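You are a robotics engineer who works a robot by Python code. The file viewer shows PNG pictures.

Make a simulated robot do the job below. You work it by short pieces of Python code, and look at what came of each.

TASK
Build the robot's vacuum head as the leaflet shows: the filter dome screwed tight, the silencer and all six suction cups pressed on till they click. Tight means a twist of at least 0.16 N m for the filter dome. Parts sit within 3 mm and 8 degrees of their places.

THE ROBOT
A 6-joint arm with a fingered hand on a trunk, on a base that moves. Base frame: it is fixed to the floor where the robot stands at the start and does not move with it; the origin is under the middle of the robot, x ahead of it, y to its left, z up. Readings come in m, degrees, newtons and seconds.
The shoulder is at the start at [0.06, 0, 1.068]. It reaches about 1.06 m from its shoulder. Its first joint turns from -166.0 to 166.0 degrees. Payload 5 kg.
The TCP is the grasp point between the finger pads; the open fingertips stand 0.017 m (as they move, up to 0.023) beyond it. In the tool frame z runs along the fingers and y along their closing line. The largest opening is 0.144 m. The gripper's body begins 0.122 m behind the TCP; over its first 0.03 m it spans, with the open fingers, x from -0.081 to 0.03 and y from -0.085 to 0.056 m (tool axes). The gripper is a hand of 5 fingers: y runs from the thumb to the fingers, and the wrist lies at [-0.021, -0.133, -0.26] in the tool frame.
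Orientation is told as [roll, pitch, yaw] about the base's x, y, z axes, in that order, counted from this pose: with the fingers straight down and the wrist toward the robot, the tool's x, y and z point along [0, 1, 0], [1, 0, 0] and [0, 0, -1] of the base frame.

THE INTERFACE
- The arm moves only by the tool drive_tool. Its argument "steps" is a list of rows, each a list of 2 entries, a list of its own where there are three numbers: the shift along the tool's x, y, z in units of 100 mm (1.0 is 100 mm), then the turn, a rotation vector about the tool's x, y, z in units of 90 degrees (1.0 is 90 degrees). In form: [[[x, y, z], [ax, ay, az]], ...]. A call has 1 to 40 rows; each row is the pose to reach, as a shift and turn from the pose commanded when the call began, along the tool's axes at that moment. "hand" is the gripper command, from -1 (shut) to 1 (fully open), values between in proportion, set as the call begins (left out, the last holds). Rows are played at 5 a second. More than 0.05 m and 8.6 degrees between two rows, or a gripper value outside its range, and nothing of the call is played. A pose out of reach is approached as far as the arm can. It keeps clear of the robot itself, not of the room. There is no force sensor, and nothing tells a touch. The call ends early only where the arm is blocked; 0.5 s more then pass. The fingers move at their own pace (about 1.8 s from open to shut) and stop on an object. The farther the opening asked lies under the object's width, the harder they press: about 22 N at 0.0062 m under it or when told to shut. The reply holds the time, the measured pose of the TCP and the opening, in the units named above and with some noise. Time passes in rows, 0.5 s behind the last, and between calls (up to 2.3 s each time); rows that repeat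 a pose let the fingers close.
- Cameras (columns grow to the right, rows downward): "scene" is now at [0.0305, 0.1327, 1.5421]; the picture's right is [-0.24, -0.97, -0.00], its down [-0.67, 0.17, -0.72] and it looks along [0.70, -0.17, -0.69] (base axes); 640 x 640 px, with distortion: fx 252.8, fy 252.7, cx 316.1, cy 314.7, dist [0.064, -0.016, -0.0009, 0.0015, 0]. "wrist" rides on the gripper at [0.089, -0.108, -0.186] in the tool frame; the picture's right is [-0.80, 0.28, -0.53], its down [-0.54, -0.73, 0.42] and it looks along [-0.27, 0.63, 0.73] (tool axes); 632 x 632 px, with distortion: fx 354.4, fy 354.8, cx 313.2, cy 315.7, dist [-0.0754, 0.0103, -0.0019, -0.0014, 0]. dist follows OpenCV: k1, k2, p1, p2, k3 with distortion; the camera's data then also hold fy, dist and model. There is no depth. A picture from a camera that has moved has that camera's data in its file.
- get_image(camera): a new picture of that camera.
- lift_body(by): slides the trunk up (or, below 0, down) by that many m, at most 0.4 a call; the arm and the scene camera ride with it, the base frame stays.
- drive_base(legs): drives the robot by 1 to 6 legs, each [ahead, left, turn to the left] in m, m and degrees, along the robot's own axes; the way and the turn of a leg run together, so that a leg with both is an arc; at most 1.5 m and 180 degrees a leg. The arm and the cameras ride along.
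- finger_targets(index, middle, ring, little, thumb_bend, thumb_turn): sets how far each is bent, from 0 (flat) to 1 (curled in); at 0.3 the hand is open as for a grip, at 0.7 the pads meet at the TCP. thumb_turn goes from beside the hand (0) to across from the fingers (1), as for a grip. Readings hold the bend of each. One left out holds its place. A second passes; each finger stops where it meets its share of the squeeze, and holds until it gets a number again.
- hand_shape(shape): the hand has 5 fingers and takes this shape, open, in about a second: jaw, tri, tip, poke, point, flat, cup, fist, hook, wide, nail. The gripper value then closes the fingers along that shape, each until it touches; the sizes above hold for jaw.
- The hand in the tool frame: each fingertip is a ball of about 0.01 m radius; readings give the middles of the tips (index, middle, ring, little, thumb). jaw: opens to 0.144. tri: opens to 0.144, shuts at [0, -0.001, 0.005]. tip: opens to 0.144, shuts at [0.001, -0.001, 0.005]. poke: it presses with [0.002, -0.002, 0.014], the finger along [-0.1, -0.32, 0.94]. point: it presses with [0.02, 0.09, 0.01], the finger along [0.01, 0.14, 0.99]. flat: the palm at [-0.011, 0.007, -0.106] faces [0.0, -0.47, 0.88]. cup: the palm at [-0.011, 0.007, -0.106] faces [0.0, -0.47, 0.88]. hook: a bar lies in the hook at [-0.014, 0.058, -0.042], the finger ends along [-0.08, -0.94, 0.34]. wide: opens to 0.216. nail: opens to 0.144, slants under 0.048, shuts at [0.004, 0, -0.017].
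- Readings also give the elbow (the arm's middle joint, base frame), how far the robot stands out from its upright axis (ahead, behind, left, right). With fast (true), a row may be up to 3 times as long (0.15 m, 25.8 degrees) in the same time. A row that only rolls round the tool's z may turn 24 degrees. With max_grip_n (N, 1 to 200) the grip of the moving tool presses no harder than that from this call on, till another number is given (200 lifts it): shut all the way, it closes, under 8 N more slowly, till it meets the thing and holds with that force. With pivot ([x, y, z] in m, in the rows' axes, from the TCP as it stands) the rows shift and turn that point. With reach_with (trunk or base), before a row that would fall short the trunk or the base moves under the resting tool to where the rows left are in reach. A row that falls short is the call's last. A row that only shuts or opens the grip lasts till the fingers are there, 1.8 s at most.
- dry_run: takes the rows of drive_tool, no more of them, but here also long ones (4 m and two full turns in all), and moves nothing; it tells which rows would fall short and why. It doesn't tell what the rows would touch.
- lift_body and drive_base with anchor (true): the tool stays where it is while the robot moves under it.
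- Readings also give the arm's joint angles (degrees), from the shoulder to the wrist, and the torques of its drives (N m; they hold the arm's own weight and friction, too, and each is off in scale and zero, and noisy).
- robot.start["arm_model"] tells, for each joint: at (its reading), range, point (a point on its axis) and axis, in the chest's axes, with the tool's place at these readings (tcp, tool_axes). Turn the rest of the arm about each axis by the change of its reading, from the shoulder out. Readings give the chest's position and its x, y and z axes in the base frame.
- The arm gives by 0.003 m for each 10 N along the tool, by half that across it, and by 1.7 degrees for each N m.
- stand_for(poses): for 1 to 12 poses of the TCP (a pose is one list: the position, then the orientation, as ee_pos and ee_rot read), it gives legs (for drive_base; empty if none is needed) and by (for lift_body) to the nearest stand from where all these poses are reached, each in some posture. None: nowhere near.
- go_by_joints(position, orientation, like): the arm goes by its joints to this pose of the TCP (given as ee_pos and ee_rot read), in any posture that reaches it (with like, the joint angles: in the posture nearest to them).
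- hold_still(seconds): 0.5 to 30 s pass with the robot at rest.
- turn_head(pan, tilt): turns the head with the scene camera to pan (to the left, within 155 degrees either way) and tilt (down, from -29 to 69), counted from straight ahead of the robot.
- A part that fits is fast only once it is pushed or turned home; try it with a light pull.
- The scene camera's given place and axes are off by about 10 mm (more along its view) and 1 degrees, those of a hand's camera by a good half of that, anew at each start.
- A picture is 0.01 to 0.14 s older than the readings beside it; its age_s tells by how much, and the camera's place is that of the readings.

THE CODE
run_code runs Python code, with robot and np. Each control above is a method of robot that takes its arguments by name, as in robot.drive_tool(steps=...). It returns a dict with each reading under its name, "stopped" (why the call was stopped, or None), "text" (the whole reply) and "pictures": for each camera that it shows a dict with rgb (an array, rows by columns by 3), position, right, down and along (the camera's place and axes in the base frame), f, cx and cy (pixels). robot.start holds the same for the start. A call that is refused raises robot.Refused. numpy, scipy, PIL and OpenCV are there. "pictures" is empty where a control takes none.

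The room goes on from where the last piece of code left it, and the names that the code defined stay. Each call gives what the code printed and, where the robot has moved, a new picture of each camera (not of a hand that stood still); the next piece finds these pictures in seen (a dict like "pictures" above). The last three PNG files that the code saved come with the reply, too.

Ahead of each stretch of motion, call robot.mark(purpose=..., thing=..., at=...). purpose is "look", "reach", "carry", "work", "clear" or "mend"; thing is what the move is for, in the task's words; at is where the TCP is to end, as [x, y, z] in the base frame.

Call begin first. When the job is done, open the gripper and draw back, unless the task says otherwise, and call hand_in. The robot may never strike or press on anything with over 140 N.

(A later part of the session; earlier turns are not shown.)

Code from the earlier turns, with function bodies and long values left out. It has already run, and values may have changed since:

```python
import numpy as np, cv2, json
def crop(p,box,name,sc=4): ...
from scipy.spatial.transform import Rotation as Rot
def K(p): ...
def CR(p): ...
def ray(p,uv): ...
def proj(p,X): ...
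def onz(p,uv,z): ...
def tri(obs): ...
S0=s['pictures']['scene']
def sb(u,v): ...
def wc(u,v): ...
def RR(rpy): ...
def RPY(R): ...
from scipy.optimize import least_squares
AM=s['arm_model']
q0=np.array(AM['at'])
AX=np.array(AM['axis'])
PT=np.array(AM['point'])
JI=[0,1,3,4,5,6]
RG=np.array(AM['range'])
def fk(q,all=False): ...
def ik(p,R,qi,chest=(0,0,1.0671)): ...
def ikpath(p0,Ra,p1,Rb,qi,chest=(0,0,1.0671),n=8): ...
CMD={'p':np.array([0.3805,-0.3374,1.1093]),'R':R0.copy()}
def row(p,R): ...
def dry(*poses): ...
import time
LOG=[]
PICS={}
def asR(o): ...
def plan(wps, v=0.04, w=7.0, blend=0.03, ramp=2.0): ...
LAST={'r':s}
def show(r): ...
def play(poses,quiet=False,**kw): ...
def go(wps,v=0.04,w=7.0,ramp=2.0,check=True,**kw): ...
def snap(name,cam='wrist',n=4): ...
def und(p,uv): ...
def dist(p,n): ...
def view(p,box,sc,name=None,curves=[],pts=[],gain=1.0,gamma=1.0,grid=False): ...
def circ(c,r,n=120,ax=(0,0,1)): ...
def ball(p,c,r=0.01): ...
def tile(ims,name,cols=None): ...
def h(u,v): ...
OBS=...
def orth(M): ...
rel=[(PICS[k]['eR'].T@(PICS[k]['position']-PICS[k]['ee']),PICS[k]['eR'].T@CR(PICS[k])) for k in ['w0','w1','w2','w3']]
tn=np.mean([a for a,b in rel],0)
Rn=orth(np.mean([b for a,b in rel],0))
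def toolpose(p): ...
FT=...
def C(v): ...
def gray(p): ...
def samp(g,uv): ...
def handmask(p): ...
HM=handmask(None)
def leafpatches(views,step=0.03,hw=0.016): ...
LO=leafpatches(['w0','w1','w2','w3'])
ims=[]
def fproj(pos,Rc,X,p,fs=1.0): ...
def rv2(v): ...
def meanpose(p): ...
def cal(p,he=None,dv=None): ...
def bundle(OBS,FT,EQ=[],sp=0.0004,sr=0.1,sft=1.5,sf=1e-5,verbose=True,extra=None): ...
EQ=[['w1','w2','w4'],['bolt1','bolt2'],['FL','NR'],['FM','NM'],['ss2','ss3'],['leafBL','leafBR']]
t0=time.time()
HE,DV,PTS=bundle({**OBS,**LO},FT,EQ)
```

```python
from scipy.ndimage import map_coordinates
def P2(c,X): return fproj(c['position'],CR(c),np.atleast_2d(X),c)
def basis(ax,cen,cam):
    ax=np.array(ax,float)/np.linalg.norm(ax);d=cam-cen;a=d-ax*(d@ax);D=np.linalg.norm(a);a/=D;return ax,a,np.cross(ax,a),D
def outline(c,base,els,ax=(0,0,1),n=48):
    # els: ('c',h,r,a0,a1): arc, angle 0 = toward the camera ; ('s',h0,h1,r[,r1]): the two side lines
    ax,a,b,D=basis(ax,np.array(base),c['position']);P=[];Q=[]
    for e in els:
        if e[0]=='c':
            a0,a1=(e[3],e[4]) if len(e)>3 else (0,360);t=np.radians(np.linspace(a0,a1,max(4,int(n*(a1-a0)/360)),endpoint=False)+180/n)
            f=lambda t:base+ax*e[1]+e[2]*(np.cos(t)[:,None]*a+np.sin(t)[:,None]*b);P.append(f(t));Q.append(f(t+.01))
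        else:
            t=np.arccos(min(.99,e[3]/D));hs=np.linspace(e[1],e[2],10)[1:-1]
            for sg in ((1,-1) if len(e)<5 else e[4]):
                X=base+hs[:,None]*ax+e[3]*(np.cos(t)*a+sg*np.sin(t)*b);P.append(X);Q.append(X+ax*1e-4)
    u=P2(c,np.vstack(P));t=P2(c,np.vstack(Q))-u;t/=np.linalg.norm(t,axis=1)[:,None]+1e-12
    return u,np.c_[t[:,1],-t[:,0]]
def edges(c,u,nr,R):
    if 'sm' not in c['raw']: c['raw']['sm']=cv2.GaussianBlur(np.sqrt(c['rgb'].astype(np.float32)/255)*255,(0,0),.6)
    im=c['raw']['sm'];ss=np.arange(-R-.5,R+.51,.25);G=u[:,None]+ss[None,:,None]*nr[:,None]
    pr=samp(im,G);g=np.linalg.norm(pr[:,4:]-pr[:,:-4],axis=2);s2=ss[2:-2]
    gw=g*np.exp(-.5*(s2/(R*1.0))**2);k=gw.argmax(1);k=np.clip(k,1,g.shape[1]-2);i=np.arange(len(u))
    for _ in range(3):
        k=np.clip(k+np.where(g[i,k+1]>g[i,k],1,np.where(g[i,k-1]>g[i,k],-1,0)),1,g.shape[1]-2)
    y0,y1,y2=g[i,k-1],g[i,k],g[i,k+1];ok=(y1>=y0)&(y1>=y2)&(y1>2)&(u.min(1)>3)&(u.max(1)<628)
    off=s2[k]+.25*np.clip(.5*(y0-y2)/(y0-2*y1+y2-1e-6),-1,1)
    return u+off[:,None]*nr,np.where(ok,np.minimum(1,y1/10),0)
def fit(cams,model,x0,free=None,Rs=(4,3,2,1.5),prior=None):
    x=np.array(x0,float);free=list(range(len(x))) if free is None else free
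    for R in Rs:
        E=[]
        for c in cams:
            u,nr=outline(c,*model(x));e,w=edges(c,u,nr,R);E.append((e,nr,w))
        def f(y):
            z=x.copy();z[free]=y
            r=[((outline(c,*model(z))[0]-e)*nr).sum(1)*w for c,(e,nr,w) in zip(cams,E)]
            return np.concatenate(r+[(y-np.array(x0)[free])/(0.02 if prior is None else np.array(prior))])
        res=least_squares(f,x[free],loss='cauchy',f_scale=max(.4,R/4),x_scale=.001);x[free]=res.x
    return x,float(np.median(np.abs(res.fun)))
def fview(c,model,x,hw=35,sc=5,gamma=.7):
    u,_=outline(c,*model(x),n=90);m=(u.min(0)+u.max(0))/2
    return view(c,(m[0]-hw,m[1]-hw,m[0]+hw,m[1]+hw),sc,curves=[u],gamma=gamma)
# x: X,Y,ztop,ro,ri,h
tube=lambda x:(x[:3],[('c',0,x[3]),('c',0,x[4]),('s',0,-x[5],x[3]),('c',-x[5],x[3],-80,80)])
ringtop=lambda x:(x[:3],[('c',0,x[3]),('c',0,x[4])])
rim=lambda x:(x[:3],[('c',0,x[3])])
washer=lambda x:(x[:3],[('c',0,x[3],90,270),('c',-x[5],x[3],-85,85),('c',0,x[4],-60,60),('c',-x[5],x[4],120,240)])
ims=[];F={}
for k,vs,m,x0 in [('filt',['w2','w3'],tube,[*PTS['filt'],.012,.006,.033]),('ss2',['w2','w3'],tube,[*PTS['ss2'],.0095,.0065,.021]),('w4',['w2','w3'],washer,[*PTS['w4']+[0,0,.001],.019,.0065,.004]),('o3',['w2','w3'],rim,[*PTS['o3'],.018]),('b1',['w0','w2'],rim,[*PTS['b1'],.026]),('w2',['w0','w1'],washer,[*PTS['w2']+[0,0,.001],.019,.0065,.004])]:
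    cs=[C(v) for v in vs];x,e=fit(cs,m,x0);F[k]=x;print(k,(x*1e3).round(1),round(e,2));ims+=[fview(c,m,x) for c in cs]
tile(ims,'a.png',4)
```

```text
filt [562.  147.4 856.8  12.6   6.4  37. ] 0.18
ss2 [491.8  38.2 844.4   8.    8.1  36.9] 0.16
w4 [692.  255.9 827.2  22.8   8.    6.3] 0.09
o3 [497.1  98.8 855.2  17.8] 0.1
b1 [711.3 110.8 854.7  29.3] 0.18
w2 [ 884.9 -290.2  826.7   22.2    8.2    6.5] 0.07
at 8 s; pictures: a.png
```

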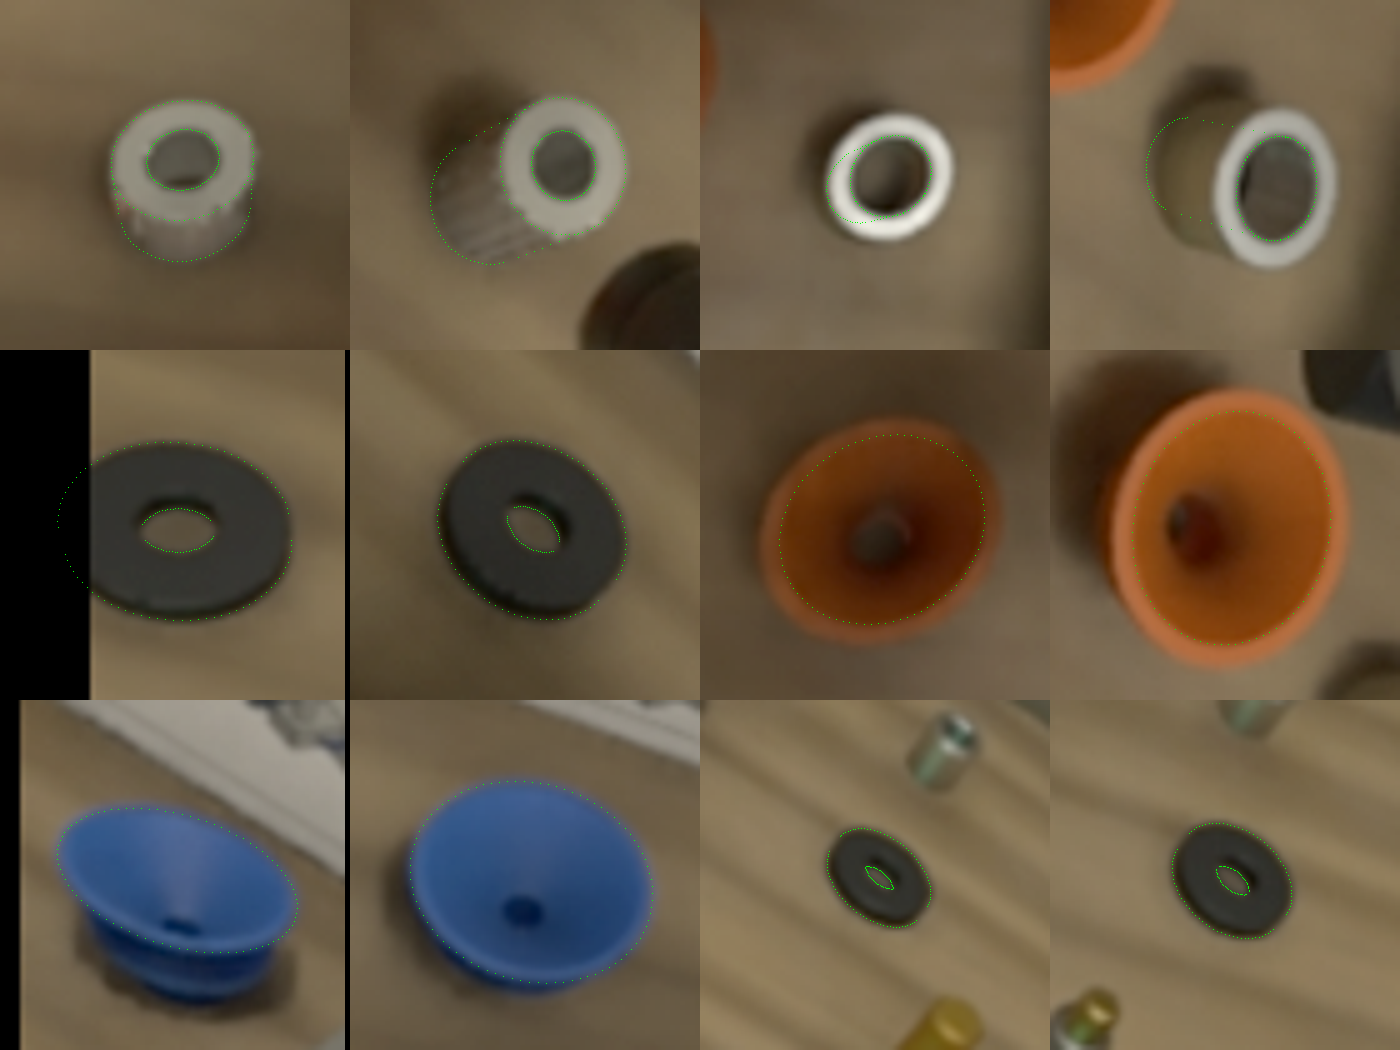

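```python
ims=[]
peg=lambda x:(x[:3],[('s',-.002,-x[4],x[3]),('c',-x[4],x[3],-70,70),('c',-.001,x[3]-.0003,100,260)])
boss=lambda x:(x[:3],[('c',0,x[3],100,260),('c',-x[4],x[3],-70,70)])
stem=lambda x:(x[:3],[('s',-x[6]-.002,-x[4],x[3]),('c',-x[4],x[3],-70,70),('s',-.001,-x[6]+.003,x[5]),('c',-.001,x[5]-.0005,100,260)])
for k,vs,m,x0 in [('ss2',['w2','w3'],tube,[*PTS['ss2'],.012,.008,.024]),('o3',['w2','w3'],ringtop,[*F['o3'][:3],.021,.0178]),('stud',['w1','w3'],peg,[*PTS['stud'],.005,.02]),('boss',['w0','w1'],boss,[*PTS['stud']-[0,0,.02],.02,.008]),
   ('NM',['w0','w1'],stem,[*PTS['NM'],.007,.07,.005,.01]),('FL',['w0','w1','w2'],stem,[*PTS['FL'],.007,.04,.005,.01])]:
    cs=[C(v) for v in vs];x,e=fit(cs,m,x0,Rs=(2,2,1.5));F[k]=x;print(k,(x*1e3).round(1),round(e,2));ims+=[fview(c,m,x) for c in cs[:2]]
tile(ims,'a.png',4)
c=C('w3');view(c,(0,380,130,510),7,'b.png',gamma=.7,grid=True)
```

```text
ss2 [491.7  38.3 844.4  12.2   8.1  24.7] 0.16
o3 [497.1  98.8 855.1  21.1  17.8] 0.14
stud [ 576.5 -119.5  937.     5.7   20.1] 0.17
boss [ 577.1 -119.7  913.9   18.7    8.4] 0.12
NM [ 488.8 -230.8  979.8    7.2   73.9    5.2   10. ] 0.15
FL [664.2  -8.9 950.1   7.3  44.5   4.8  10. ] 0.13
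at 8 s; pictures: a.png, b.png
```

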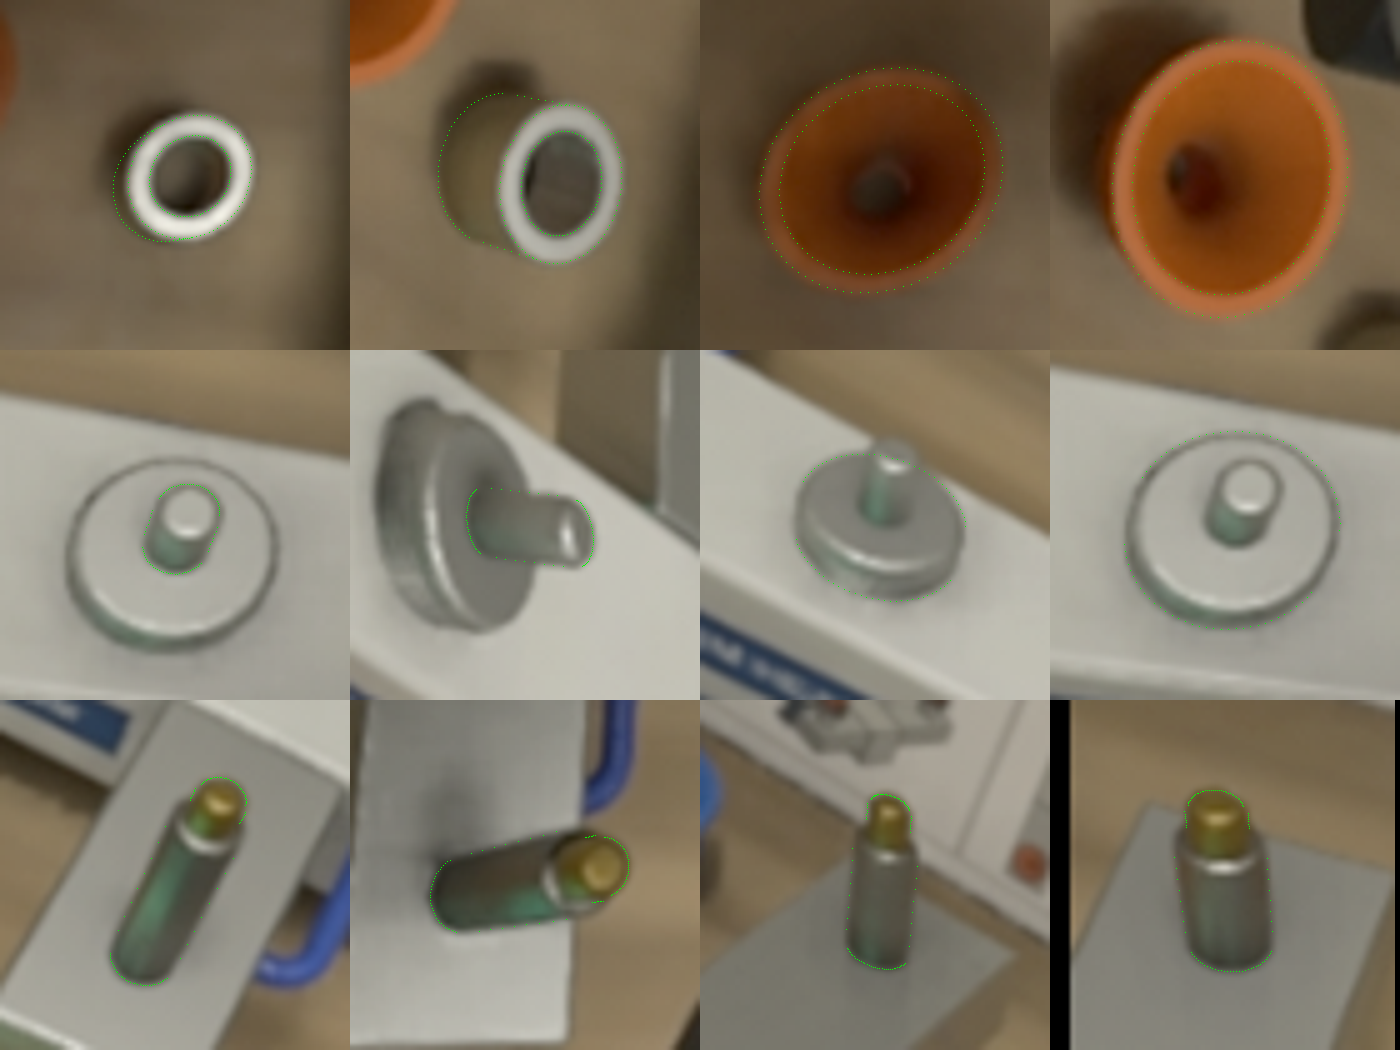

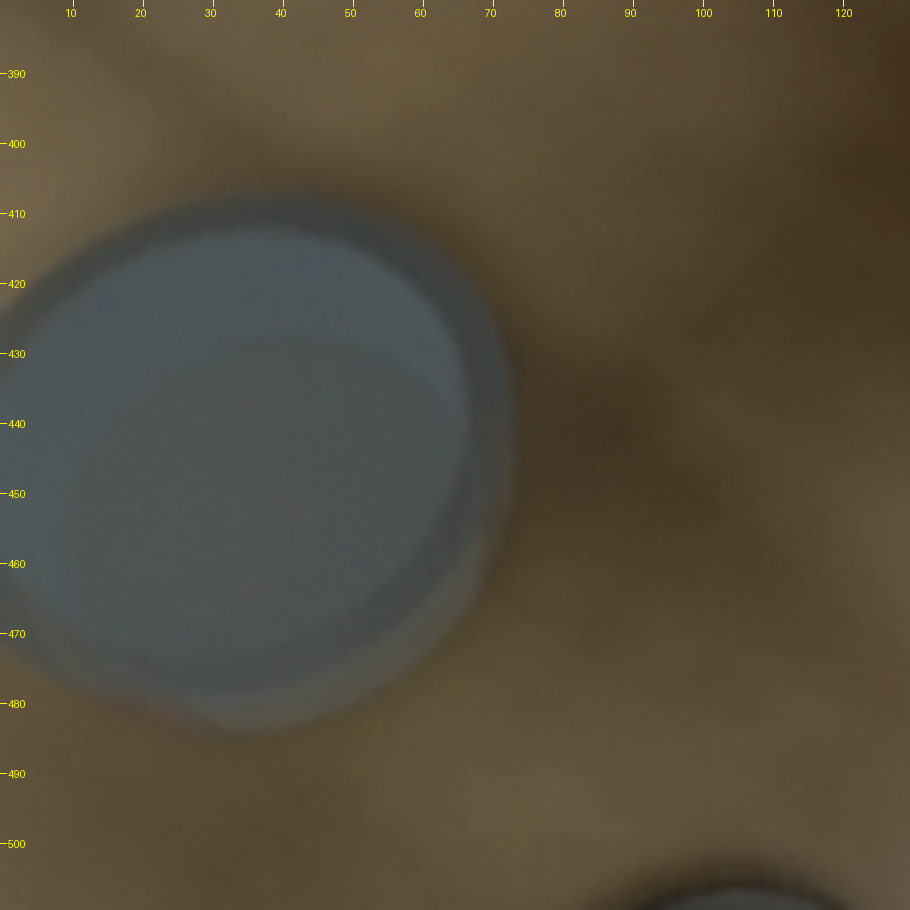

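```python
ZT=0.8205
def TT(p,o,off):  # TCP position so that tool-frame point off lies at p
    return np.array(p)-asR(o)@np.array(off)
g=TT([.562,.1474,ZT+.022],(0,0,15),[0,.0008,.005])
robot.mark(purpose='reach',thing='filter',at=list(g))
r=go([(g+[0,0,.06],(0,0,15)),(g,None,.025)])
p=snap('w4');c=C('w4')
x,e=fit([c],tube,F['filt'],free=[0,1]);print((x*1e3).round(1),e)
u,_=outline(c,*tube(F['filt']),n=120);tp=c['T']+p['tips']@c['TR'].T
view(c,(220,300,400,500),5,'a.png',curves=[u]+[ball(c,t) for t in tp],gamma=.6,grid=True)
```

```text
t 9.6 pos [0.563  0.1462 0.8475] rot [-0.2, 0.4, 14.8] | err mm [ 1.8 -1.  -0. ] deg [-0.3   0.34 -0.2 ] | w 0.051 stopped None
   q [-13.7, 11.0, 0.0, 130.9, 18.2, 1.6, -20.0] tq [0.29, -21.1, 1.18, -13.93, 0.25, -1.7, -0.09] base [0.0018, 0.0016, -0.0] chest z 1.0668
[561.8 147.4 856.8  12.6   6.4  37. ] 0.0
at 10 s; pictures: scene, wrist, a.png
```

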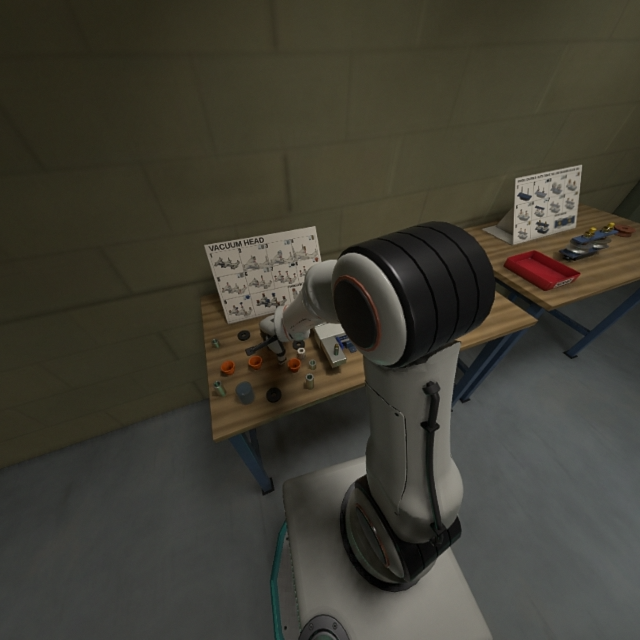

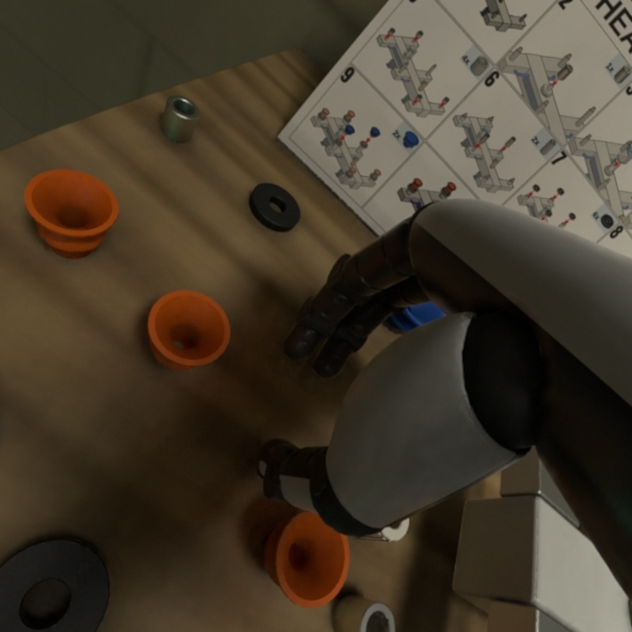

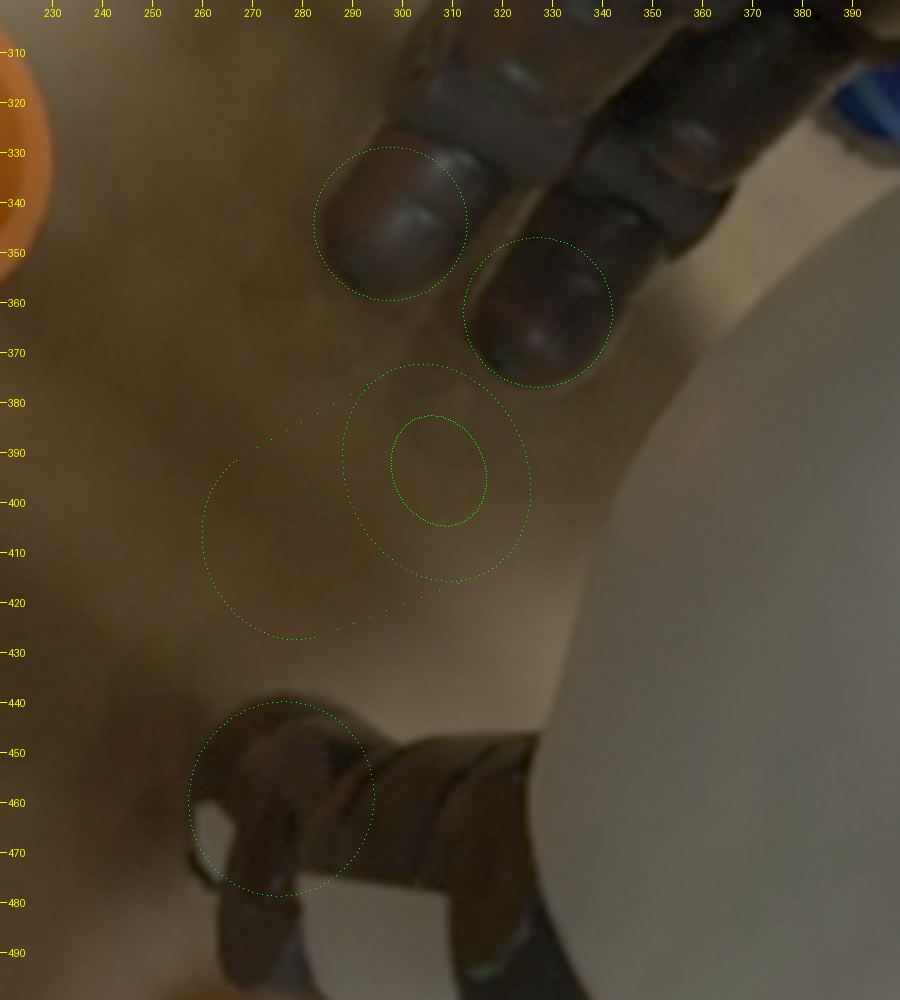

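```python
snap('s4','scene',n=8)
a=view(PICS['s2'],(255,325,335,405),8,gamma=.7);b=view(PICS['s4'],(255,325,335,405),8,gamma=.7);tile([a,b],'a.png')
view(c,(250,480,450,632),6,'b.png',gamma=.7,grid=True,curves=[outline(c,*ringtop(F['o3']),n=120)[0],outline(c,*tube(F['ss2']),n=120)[0]])
sv=dict(CMD);CMD['p'],CMD['R']=LOG[-2][0],LOG[-2][1]
q=np.array(LOG[-2][2]['joint angles'])
for pp,R in plan([(g+[0,0,.06],(0,0,15)),(g,None,.025)]):
    q,e=ik(pp,R,q,(0.0018,0,1.0668));print(pp,q.round(1),round(e,4))
CMD.update(sv);print(r['text'])
```

```text
[0.5378 0.1587 0.9813] [-16.3  -6.7   0.  128.3  -8.3  24.8  -3.3] 0.0
[0.5457 0.1548 0.9563] [-15.4  -3.5   0.  129.   -5.8  20.3  -4.1] 0.0
[0.5557 0.1499 0.9225] [-14.3   1.1   0.  129.5  -1.5  14.3  -6.2] 0.0
[0.5607 0.1475 0.8939] [-13.8   4.9   0.  130.1   3.2   9.3  -8.8] 0.0
[0.5612 0.1472 0.87  ] [-13.7   7.8   0.  130.8   9.2   5.1 -12.8] 0.0
[0.5612 0.1472 0.8533] [-13.7  10.    0.  131.2  23.5   2.3 -25.7] 0.0
[0.5612 0.1472 0.8475] [-13.7  10.8   0.  131.3  40.9   1.4 -42.6] 0.0
t: 9.6
ee_pos: [0.563, 0.1462, 0.8475]
ee_rot: [-0.2, 0.4, 14.8]
gripper_width: 0.051
shape: tri
bend: [0.56, 0.56, 0.95, 0.96, 0.56, 1.0]
fingertips: [[0.0122, 0.0352, 0.0052], [-0.0117, 0.0354, 0.0045], [-0.0347, -0.0098, -0.0778], [-0.0505, -0.0109, -0.0873], [0.0001, -0.0371, 0.004]]
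joint angles: [-13.7, 11.0, 0.0, 130.9, 18.2, 1.6, -20.0]
joint torques: [0.29, -21.1, 1.18, -13.93, 0.25, -1.7, -0.09]
elbow: [0.1639, 0.0254, 1.4071]
joints allow a turn about the tool's z of: [0.0, 0.0]
trunk travel left (down, up): [-0.477, 0.113]
robot x, y, heading: [0.0018, 0.0016, -0.0]
stands out: [0.654, 0.319, 0.319, 0.319]
chest position: [0.001, -0.0003, 1.0668]
chest axes: [[1.0, 0.0, -0.0008], [0.0, 1.0, -0.0007], [0.0008, 0.0007, 1.0]]
head pan, tilt: [-14.0, 43.9]
at 10 s; pictures: a.png, b.png
```

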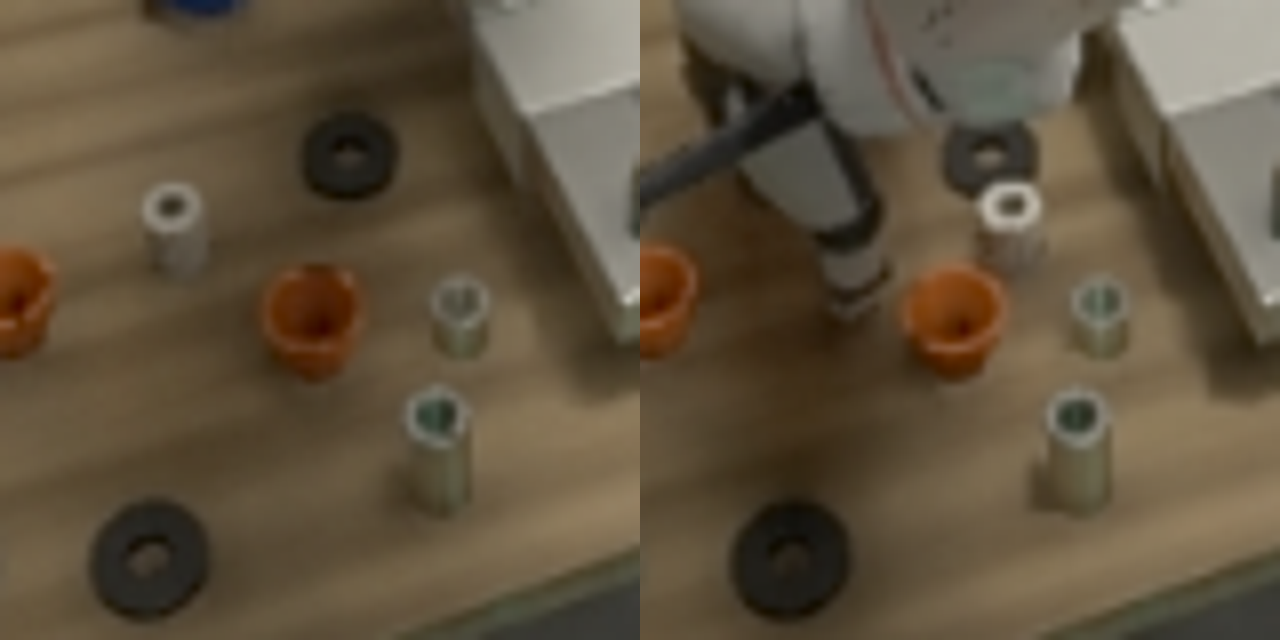

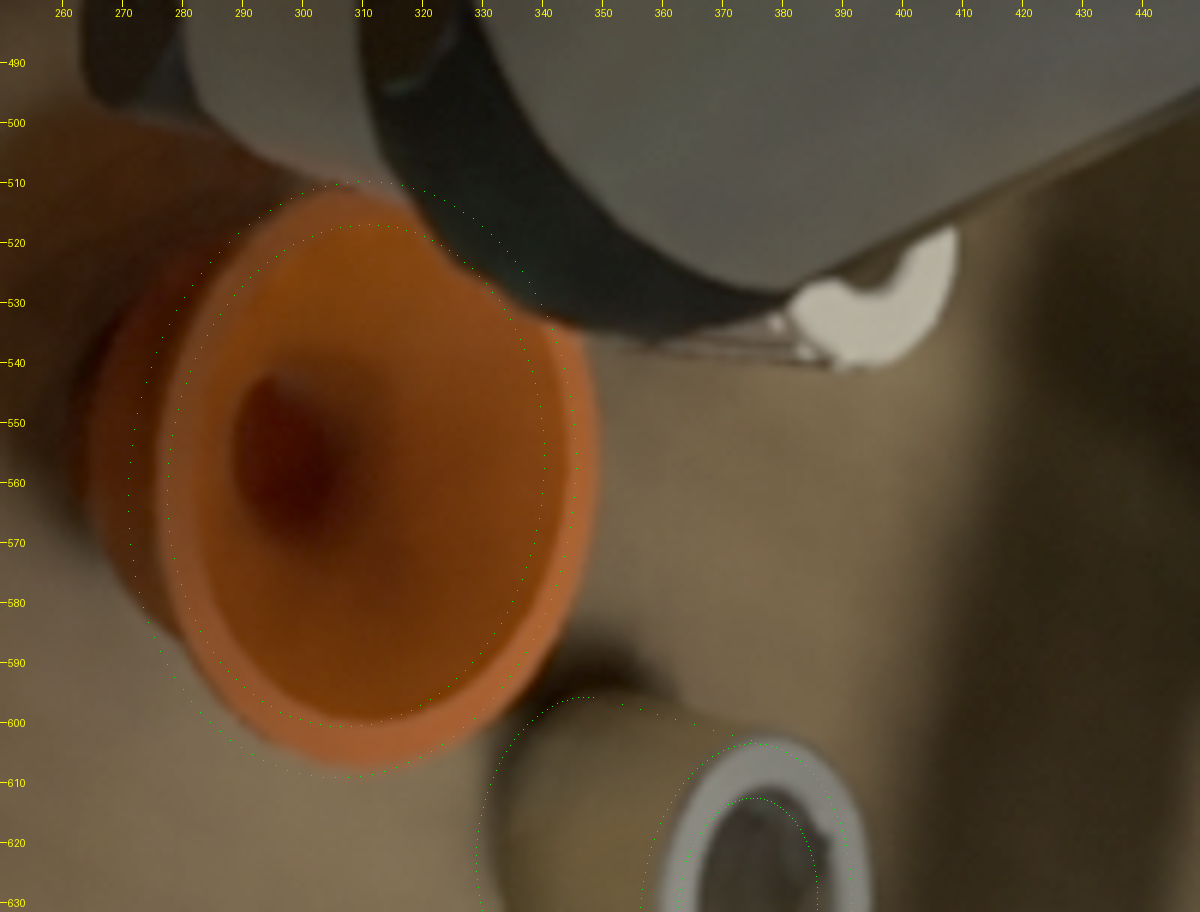

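```python
th=np.radians(6.55);ex=np.array([np.cos(th),np.sin(th),0]);ey=np.array([-np.sin(th),np.cos(th),0]);CEN=np.array([.588,-.2191,0])
PEG={'stud':CEN+.1*ey+[0,0,.937],'nip':CEN-.1*ey+[0,0,.9235]}
for n,a in (('F',.1),('N',-.1)):
    for m,b,z in (('L',.2,.950),('M',0,.980),('R',-.2,.950)): PEG[n+m]=CEN+a*ex+b*ey+[0,0,z]
sc={'FL':(590,268),'FM':(847,162),'NM':(1004,351),'NR':(1257,299),'NL':(707,474),'FR':(1073,134),'nip':(1028,274),'stud':(778,338)}
X=[PEG[k] for k in sc];U=[sb(*v) for v in sc.values()]
for P_,uv in [(F['filt'][:3],(406,503)),(F['ss2'][:3],(586,560)),(F['w4'][:3],(243,426)),(F['o3'][:3],(493,566)),(F['b1'][:3],(427,342)),(F['w2'][:3],(830,153)),(PTS['leafBL'],(165,368)),(PTS['leafBR'],(661,245)),(PTS['w1'],(670,107))]:
    X.append(P_);U.append(sb(*uv))
X.append(PTS['leafTR']);U.append((315,225.8));X=np.array(X);U=np.array(U)
def scal(p,d):
    q=dict(p);Rc=orth(CR(p));q['position']=p['position']+Rc@d[:3];q['right'],q['down'],q['along']=(Rc@rv2(d[3:])).T;q['raw']=p;return q
res=least_squares(lambda d:np.r_[(P2(scal(S0,d),X)-U).ravel()/.3,d[:3]/.02],np.zeros(6),x_scale=.001);SE=res.x;print(SE,np.abs(res.fun).max()*.3)
S=scal(S0,SE)
PART={}
for k,uv,z in [('dome',(243,692),ZT+.06),('ss1',(98,455),ZT+.024),('ss3',(794,86),ZT+.024),('ls1',(109,670),ZT+.054),('ls2',(572,633),ZT+.054),('w5',(517,471),ZT+.006),('w6',(393,723),ZT+.006),('w1',(670,106),ZT+.006),('w3',(965,136),ZT+.006),('o1',(163,580),ZT+.034),('o2',(300,555),ZT+.034),('b2',(700,143),ZT+.034),('o4',(1188,240),ZT+.034),('sil',(929,168),ZT+.045)]:
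    PART[k]=onz(S,sb(*uv),z)
for k in ['ss2','w4','o3','b1','w2']: PART[k]=F[k][:3].copy()
PART['ss4']=onz(C('w3'),h(1157,1086),ZT+.024)
for k,v in PART.items(): print(k,v)
print('dome',tri([(S,sb(243,692)),(C('w3'),(27,443))]),'sil',tri([(C('w0'),wc(903,699)),(C('w1'),h(604,580)),(S,sb(929,168))]),'ss4',onz(S,(330+464/7,235+360/7),ZT+.024))
print('filter',onz(scal(PICS['s4'],SE),(255+(1010-640+.5)/8-.5,325+205.5/8-.5),ZT+.036),onz(C('w4'),(395.5,518.5),ZT+.036))
for uv in [(213,441),(539,320),(199,297)]: print(onz(S,uv,ZT))
print('legs',onz(S,(267,492),0),onz(S,(447,411),0))
```

```text
[-0.0004 -0.0029 -0.0152 -0.0241 -0.0035  0.0145] 0.8195045352802026
dome [0.4345 0.257  0.8805]
ss1 [0.6729 0.3542 0.8445]
ss3 [ 0.9708 -0.2851  0.8445]
ls1 [0.4738 0.3339 0.8745]
ls2 [0.4258 0.0628 0.8745]
w5 [0.5941 0.0657 0.8265]
w6 [0.4221 0.1786 0.8265]
w1 [ 0.9961 -0.1687  0.8265]
w3 [ 0.8749 -0.4204  0.8265]
o1 [0.5449 0.3078 0.8545]
o2 [0.541  0.2207 0.8545]
b2 [ 0.897  -0.1671  0.8545]
o4 [ 0.6649 -0.509   0.8545]
sil [ 0.796  -0.3415  0.8655]
ss2 [0.4917 0.0383 0.8444]
w4 [0.692  0.2559 0.8272]
o3 [0.4971 0.0988 0.8551]
b1 [0.7113 0.1108 0.8547]
w2 [ 0.8849 -0.2902  0.8267]
ss4 [ 0.7848 -0.4178  0.8445]
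dome (array([0.4361, 0.259 , 0.8781]), [0.0015, 0.0015]) sil (array([ 0.7855, -0.3347,  0.8726]), [0.0009, 0.002, 0.0019]) ss4 [ 0.7801 -0.4123  0.8445]
filter [0.5413 0.0658 0.8565] [0.5424 0.0609 0.8565]
[0.3339 0.3536 0.8205]
[ 0.4776 -0.8432  0.8205]
[0.966  0.4308 0.8205]
legs [0.3626 0.3249 0.    ] [ 0.4995 -0.7948  0.    ]
at 10 s; pictures: none, as the robot has not moved
```

```python
AXn=AX/np.maximum(np.linalg.norm(AX,axis=1,keepdims=True),1e-9);TCP0=np.array(AM['tcp']);TA0=orth(np.array(AM['tool_axes']).T)
def fkj(q):
    R=np.eye(3);t=np.zeros(3);ps=[];zs=[]
    for i in JI:
        ps.append(R@PT[i]+t);zs.append(R@AXn[i]);Ri=rv2(AXn[i]*np.radians(q[i]-q0[i]));t=t+R@(PT[i]-Ri@PT[i]);R=R@Ri
    p=R@TCP0+t;zs=np.array(zs);return p,R@TA0,np.vstack([np.cross(zs,p-np.array(ps)).T,zs.T])
def ik2(p,R,q,ch,it=30):
    q=np.array(q,float)
    for _ in range(it):
        a,b,J=fkj(q);e=np.r_[np.array(p)-ch-a,cv2.Rodrigues(R@b.T)[0].ravel()*.3];J[3:]*=.3
        if np.linalg.norm(e)<1e-5: break
        d=np.degrees(np.linalg.solve(J.T@J+1e-6*np.eye(6),J.T@e));d*=min(1,15/np.abs(d).max());q[JI]=np.clip(q[JI]+d,RG[JI,0],RG[JI,1])
    return q,np.linalg.norm(e)
def radial(p,ch): return np.degrees(np.arctan2(p[1]-ch[1],p[0]-ch[0]-.06))
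def solve(p,yaw,ch):
    ra=radial(p,ch);return ik2(p,RR((0,0,yaw)),[-ra,10,0,100,0,45,-10-(yaw-ra)],np.array(ch))
def okq(q,e): return e<1e-3 and q[1]>-20 and 22<q[3]<142 and q[5]>17
PART['filt']=np.array([.5424,.061,.8565])
tg={**{k:[np.r_[v[:2],.832],np.r_[v[:2],.93]] for k,v in PART.items()},**{k:[v+[0,0,-.02],v+[0,0,.07]] for k,v in PEG.items()}}
for ch in [(0,0,1.067),(0,0,.97),(-.06,0,.97),(-.1,0,.97),(-.1,-.08,.97),(-.1,-.08,.93),(-.06,-.12,.95),(.06,-.15,.95),(.1,-.2,.97)]:
    bad=[]
    for k,ps in tg.items():
        ra=radial(ps[0],ch);n=[d for d in (-40,-20,0,20,40) if all(okq(*solve(p,ra+d,ch)) for p in ps)]
        if 0 not in n: bad.append(k+(str(n) if n else '!'))
    print(ch,' '.join(bad))
```

```text
(0, 0, 1.067) dome[-40, 20, 40] ss1[-40, -20, 20, 40] ss3! ls1[-40, 20, 40] ls2! w5[-40, 20, 40] w6[40] w1! w3! o1[-40, 20, 40] o2[-40, 20, 40] ss2[40] w4[-40, -20, 20, 40] o3[-40, 20, 40] b1[-40, -20, 20, 40] filt[-40, 20, 40] stud[-40, -20, 20, 40] nip[-40, -20, 20, 40] NL[40]
(0, 0, 0.97) dome[-40, -20, 20, 40] ss3! ls1[-40, -20, 20, 40] ls2! w5[-40, -20, 20, 40] w6[40] w1! w3! o2[-40, -20, 20, 40] ss2[-40, 20, 40] o3[-40, -20, 20, 40] w2! filt[-40, -20, 20, 40] NL[40]
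(-0.06, 0, 0.97) dome[-40, -20, 20, 40] ss3! ls2[-40, 20, 40] w6[-40, -20, 20, 40] w1! w3! b2! sil! ss2[-40, -20, 20, 40] o3[-40, -20, 20, 40] w2! ss4! filt[-40, -20, 20, 40]
(-0.1, 0, 0.97) dome[-40, -20, 20, 40] ss3! ls2[-40, -20, 20, 40] w6[-40, -20, 20, 40] w1! w3! b2! o4! sil! ss2[-40, -20, 20, 40] o3[-40, -20, 20, 40] w2! ss4! FR!
(-0.1, -0.08, 0.97) ss3! ls2[-40, -20, 20, 40] w6[-40, -20, 20, 40] w1! w3! b2! sil! ss2[-40, -20, 20, 40] w2! ss4!
(-0.1, -0.08, 0.93) ss3! w1! w3! b2! sil! w2! ss4! FR!
(-0.06, -0.12, 0.95) ss3! w1! w3! b2! w2!
(0.06, -0.15, 0.95) ss3! ls2! w6[-40, -20, 20, 40] w1! ss2[40] stud[-40, 20, 40] NL! NM!
(0.1, -0.2, 0.97) dome[-40, -20, 20, 40] ls2! w5[-40, -20, 20, 40] w6[-40, -20, 20, 40] ss2[40] o3[-40, -20, 20, 40] filt[-40, -20, 20, 40] stud[40] nip[-40, -20, 20, 40] NL! NM! NR[40]
at 10 s; pictures: none, as the robot has not moved
```

```python
def chest(): 
    r=LAST['r'];return np.array([r['robot x, y, heading'][0],r['robot x, y, heading'][1],r['chest position'][2]])
def simul(poses):
    q=np.array(LAST['r']['joint angles']);Q=[q];E=0
    for p,R in poses:
        q,e=ik2(p,R,q,chest());Q.append(q);E=max(E,e)
    Q=np.array(Q);return Q,E
def go(wps,v=0.04,w=7.0,ramp=2.0,minq6=12,maxdq=12,dryonly=False,**kw):
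    poses=plan(wps,v,w,ramp=ramp);Q,E=simul(poses);dq=np.abs(np.diff(Q,axis=0)).max(0)
    if dryonly or Q[1:,5].min()<minq6 or (dq[:6].max()>maxdq and len(poses)>1) or E>.002:
        print('rows',len(poses),'min',Q.min(0).round(0),'max',Q.max(0).round(0),'dq',dq.round(1),'E',round(E,4))
        if not dryonly: raise RuntimeError('plan check')
    t=robot.dry_run(steps=[row(p,R) for p,R in poses[:40]])['text']
    if 'every row is in reach' not in t:
        print(t.split('fingertips')[0])
        if not dryonly: raise RuntimeError('reach')
    if not dryonly: return play(poses,**kw)
def body(r):
    LAST['r']=r;LOG.append((CMD['p'].copy(),CMD['R'].copy(),{k:v for k,v in r.items() if k!='pictures'}));show(r)
robot.mark(purpose='mend',thing='filter',at=[0.561,0.147,0.94])
r=go([(CMD['p']+[0,0,.03],None,.007),(np.r_[CMD['p'][:2],.94],None,.02)],minq6=0,maxdq=25)
body(robot.lift_body(by=-0.117,anchor=True))
body(robot.drive_base(legs=[[-0.06,-0.12,0]],anchor=True))
print(LAST['r']['text'])
p=snap('w5')
```

```text
t 12.1 pos [0.5624 0.1469 0.9405] rot [-0.2, 0.4, 14.8] | err mm [ 1.2 -0.3  0.5] deg [-0.3   0.34 -0.2 ] | w 0.051 stopped None
   q [-13.8, 0.4, 0.0, 127.3, -3.1, 18.0, -7.0] tq [1.04, -18.98, 0.69, -17.1, 0.29, -1.71, -0.05] base [0.0018, 0.0016, -0.0] chest z 1.0668
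t 14.3 pos [0.5621 0.1468 0.9408] rot [-0.2, 0.4, 14.8] | err mm [ 0.9 -0.4  0.8] deg [-0.3   0.34 -0.2 ] | w 0.051 stopped None
   q [-13.7, -7.6, 0.0, 117.8, -9.1, 38.3, -11.6] tq [0.71, -16.3, 1.43, -17.8, 0.29, -1.79, -0.03] base [0.0018, 0.0016, -0.0] chest z 0.9517
t 17.8 pos [0.5629 0.1485 0.9394] rot [-0.2, 0.4, 14.8] | err mm [ 1.7  1.3 -0.6] deg [-0.3   0.34 -0.2 ] | w 0.051 stopped None
   q [-25.9, 7.9, 0.0, 100.9, -22.4, 41.4, 7.6] tq [0.54, -23.52, 1.11, -18.91, -0.33, -1.64, -0.06] base [-0.0597, -0.1199, 0.1] chest z 0.9512
t: 17.8
ee_pos: [0.5629, 0.1485, 0.9394]
ee_rot: [-0.2, 0.4, 14.8]
gripper_width: 0.051
shape: tri
bend: [0.56, 0.56, 0.95, 0.96, 0.56, 1.0]
fingertips: [[0.0122, 0.0352, 0.0052], [-0.0117, 0.0354, 0.0045], [-0.0347, -0.0098, -0.0778], [-0.0505, -0.0109, -0.0873], [0.0001, -0.0371, 0.004]]
joint angles: [-25.9, 7.9, 0.0, 100.9, -22.4, 41.4, 7.6]
joint torques: [0.54, -23.52, 1.11, -18.91, -0.33, -1.64, -0.06]
elbow: [0.0785, -0.0826, 1.2961]
trunk travel left (down, up): [-0.36, 0.23]
robot x, y, heading: [-0.0597, -0.1199, 0.1]
stands out: [0.714, 0.319, 0.339, 0.319]
chest position: [-0.0591, -0.1182, 0.9512]
chest axes: [[1.0, 0.0, -0.0009], [0.0, 1.0, -0.001], [0.0009, 0.001, 1.0]]
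head pan, tilt: [-14.0, 43.9]
at 18 s; pictures: scene, wrist
```

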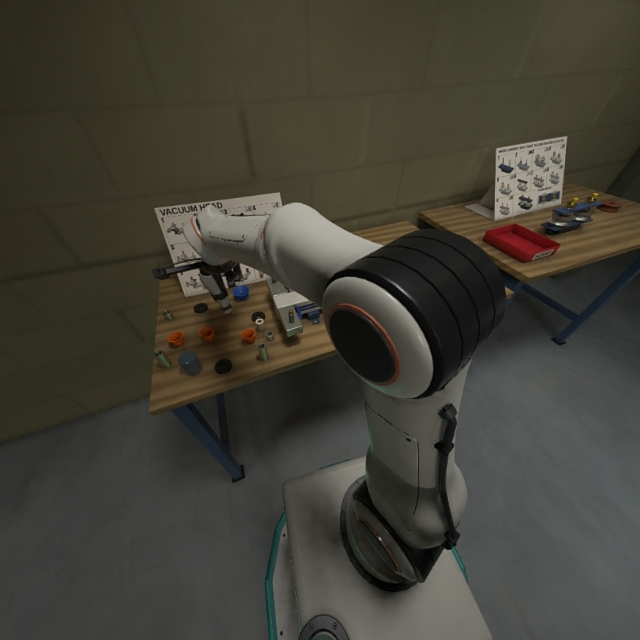

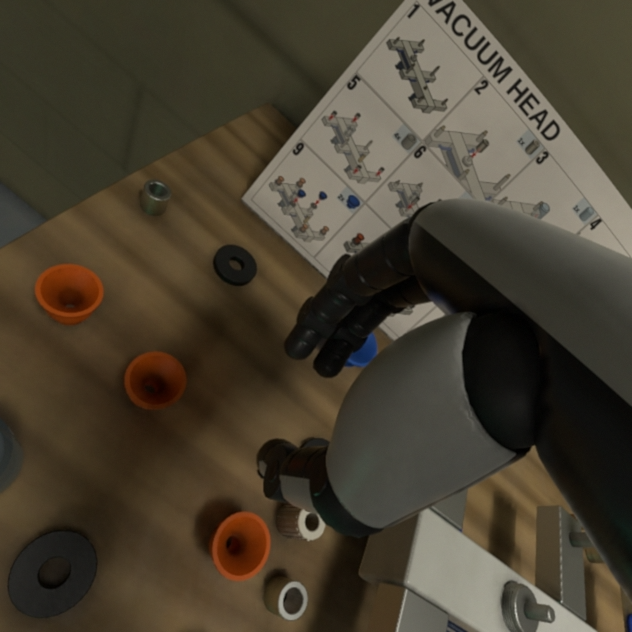

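```python
def addobs(k,v,model,x0,free=(0,1),Rs=(5,3,2,1.5)):
    c=C(v);x,e=fit([c],model,x0,free=list(free),Rs=Rs);OBS.setdefault(k,{})[v]=tuple(P2(c,x[:3])[0]);return x,e,fview(c,model,x,hw=45,sc=3)
ims=[]
OBS['w4']={};OBS['o3']={};OBS['ss2']={};OBS['w2']={};OBS['w1']={}
SH={'o':(ringtop,[.0211,.0178]),'w':(washer,[.0225,.0081,.006]),'ss':(ringtop,[.0122,.0081]),'b':(rim,[.0293])}
def kind(k): return k.rstrip('0123456789')
for k,vs in [('w4',['w2','w3','w4','w5']),('o3',['w2','w3','w4','w5']),('ss2',['w2','w3','w5']),('o1',['w3','w4','w5']),('o2',['w3','w4','w5']),('w6',['w3','w5']),('w2',['w0','w1']),('w1',['w0','w1']),('ss1',['w3','w4','w5'])]:
    m,par=SH[kind(k)];x0=np.r_[PART[k],par]
    for v in vs:
        x,e,im=addobs(k,v,m,x0);x0=x;ims.append(im);print(k,v,(x[:2]*1e3).round(1),round(e,2),end=' | ')
    print()
tile(ims,'a.png',6)
OBS['stud']['w5']=None
c=C('w5');x,e=fit([c],peg,F['stud'],free=[0,1]);OBS['stud']['w5']=tuple(P2(c,x[:3]-[0,0,.0008])[0])
LO=leafpatches(['w0','w1','w2','w3','w4','w5']);print(len(LO))
EQ=[['w1','w2','w4','w6'],['bolt1','bolt2'],['FL','NR'],['FM','NM'],['ss1','ss2','ss3'],['leafBL','leafBR'],['o1','o2','o3']]
OBS.pop('tabNR',None)
HE,DV,PTS=bundle({**OBS,**LO},FT,EQ,sp=.0007,sr=.2)
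for k in OBS: print(k,PTS[k])
def rotd(A,B): return np.degrees(Rot.from_matrix(A@B.T).as_rotvec())
for v in DV:
    c=C(v);p=PICS[v];t,R=toolpose(p)
    print(v,'cmd',((c['T']-p['cp'])*1e3).round(1),rotd(c['TR'],p['cR']).round(2),'ee',((c['T']-p['ee'])*1e3).round(1),rotd(c['TR'],p['eR']).round(2),'cam',((c['T']-t)*1e3).round(1),rotd(c['TR'],R).round(2))
```

```text
w4 w2 [692.  255.5] 0.15 | w4 w3 [691.9 256. ] 0.19 | w4 w4 [692.8 254.3] 0.38 | w4 w5 [691.5 255.8] 0.28 | 
o3 w2 [496.9  98.7] 0.13 | o3 w3 [497.2  98.8] 0.14 | o3 w4 [498.6  97. ] 0.19 | o3 w5 [497.4  98.5] 0.13 | 
ss2 w2 [491.7  38.3] 0.16 | ss2 w3 [491.8  38.4] 0.15 | ss2 w5 [492.   38.3] 0.17 | 
o1 w3 [544.8 308.1] 0.14 | o1 w4 [546.3 306.8] 0.16 | o1 w5 [544.6 307.7] 0.11 | 
o2 w3 [541.4 220.5] 0.13 | o2 w4 [543.  219.1] 0.29 | o2 w5 [541.4 220.2] 0.15 | 
w6 w3 [422.9 178.3] 0.38 | w6 w5 [422.4 178.3] 0.31 | 
w2 w0 [ 884.5 -290.2] 0.07 | w2 w1 [ 884.8 -290.1] 0.09 | 
w1 w0 [ 998.2 -169.1] 0.12 | w1 w1 [ 997.6 -169.2] 0.09 | 
ss1 w3 [671.8 353.1] 0.26 | ss1 w4 [673.2 351.3] 0.29 | ss1 w5 [671.5 352.5] 0.37 | 
92
cost 20.2 he mm [-10.9  15.    7.4] deg [ 0.04 -0.08  0.44] f 0.0 sd [0.9 1.3 1.7] [0.18 0.12 0.15] 0.0
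rms sig {'w0': 0.26, 'w1': 0.25, 'w2': 0.21, 'w3': 0.2, 'w4': 0.09, 'w5': 0.1}
ft [0.1, -0.7, 0.3, -1.4, 1.9, 2.2, -0.9, 0.7, -0.5, 0.4, -1.7, -1.1] eq [ 0.  0. -0.  0.  0.  0.  0.  0.  0. -0. -0.]
  w0 [ 0.48  0.15 -0.  ] [ 0.04 -0.   -0.05]
  w1 [-0.34 -0.1   0.37] [ 0.07 -0.01 -0.08]
  w2 [ 0.11 -0.25  0.32] [0.02 0.01 0.04]
  w3 [ 0.05 -0.23 -0.7 ] [-0.08  0.02 -0.  ]
  w4 [-0.44  0.82 -0.15] [ 0.01 -0.01  0.  ]
  w5 [ 0.14 -0.28  0.11] [-0.05 -0.12 -0.05]
stud [ 0.5764 -0.1194  0.9373]
FL [ 0.6629 -0.0093  0.9503]
NM [ 0.4888 -0.2305  0.9796]
FM [ 0.6873 -0.2074  0.9796]
NR [ 0.5126 -0.429   0.9503]
nip [ 0.5989 -0.3174  0.9242]
leafBR [ 0.8039 -0.1053  0.8276]
leafTR [ 0.9547 -0.093   1.0858]
leafBL [0.7665 0.311  0.8276]
w1 [ 0.9993 -0.1692  0.8282]
w2 [ 0.886  -0.2904  0.8282]
w4 [0.6918 0.2554 0.8281]
filt [0.5618 0.1471 0.8578]
ss2 [0.4919 0.0381 0.8452]
o3 [0.4971 0.0986 0.8563]
ss3 [ 0.9745 -0.285   0.8452]
bolt1 [ 0.5237 -0.1161  0.827 ]
bolt2 [ 0.5485 -0.3348  0.827 ]
b1 [0.7111 0.1115 0.8552]
o1 [0.5441 0.3068 0.8563]
o2 [0.5409 0.2198 0.8563]
w6 [0.4229 0.178  0.8282]
ss1 [0.6718 0.3524 0.8452]
w0 cmd [ 0.6 -0.3  0.3] [ 0.04  0.03 -0.08] ee [ 0.4 -0.2  0.3] [ 0.04  0.03 -0.08] cam [ 0.6  0.5 -0.3] [ 0.05 -0.03 -0.03]
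w1 cmd [ 1.9 -0.   0.9] [-0.26  0.1  -0.08] ee [-0.   0.3  0.1] [ 0.13 -0.01 -0.18] cam [-0.7 -0.5  0.7] [ 0.02 -0.02  0.02]
w2 cmd [-0.   0.8  1.1] [-0.1   0.12 -0.09] ee [ 0.3 -0.5  0.5] [-0.02 -0.    0.11] cam [-0.1  0.   0.2] [ 0.07  0.03 -0.04]
w3 cmd [ 0.8  1.  -0.7] [-0.01  0.12 -0.05] ee [-0.3 -0.2 -0.8] [-0.08 -0.01  0.05] cam [ 0.4 -0.2 -0.6] [-0.09  0.05 -0.06]
w4 cmd [ 1.   0.  -0.8] [-0.32  0.22 -0.21] ee [-0.7  1.  -0.8] [-0.03 -0.12 -0.01] cam [-0.1  0.6  0.5] [0.05 0.09 0.02]
w5 cmd [ 1.6  1.5 -0.9] [-0.36  0.2  -0.21] ee [-0.1  0.2 -0.3] [-0.07 -0.14 -0.01] cam [ 0.3 -0.7  0.6] [-0.03 -0.1  -0.1 ]
at 18 s; pictures: a.png
```

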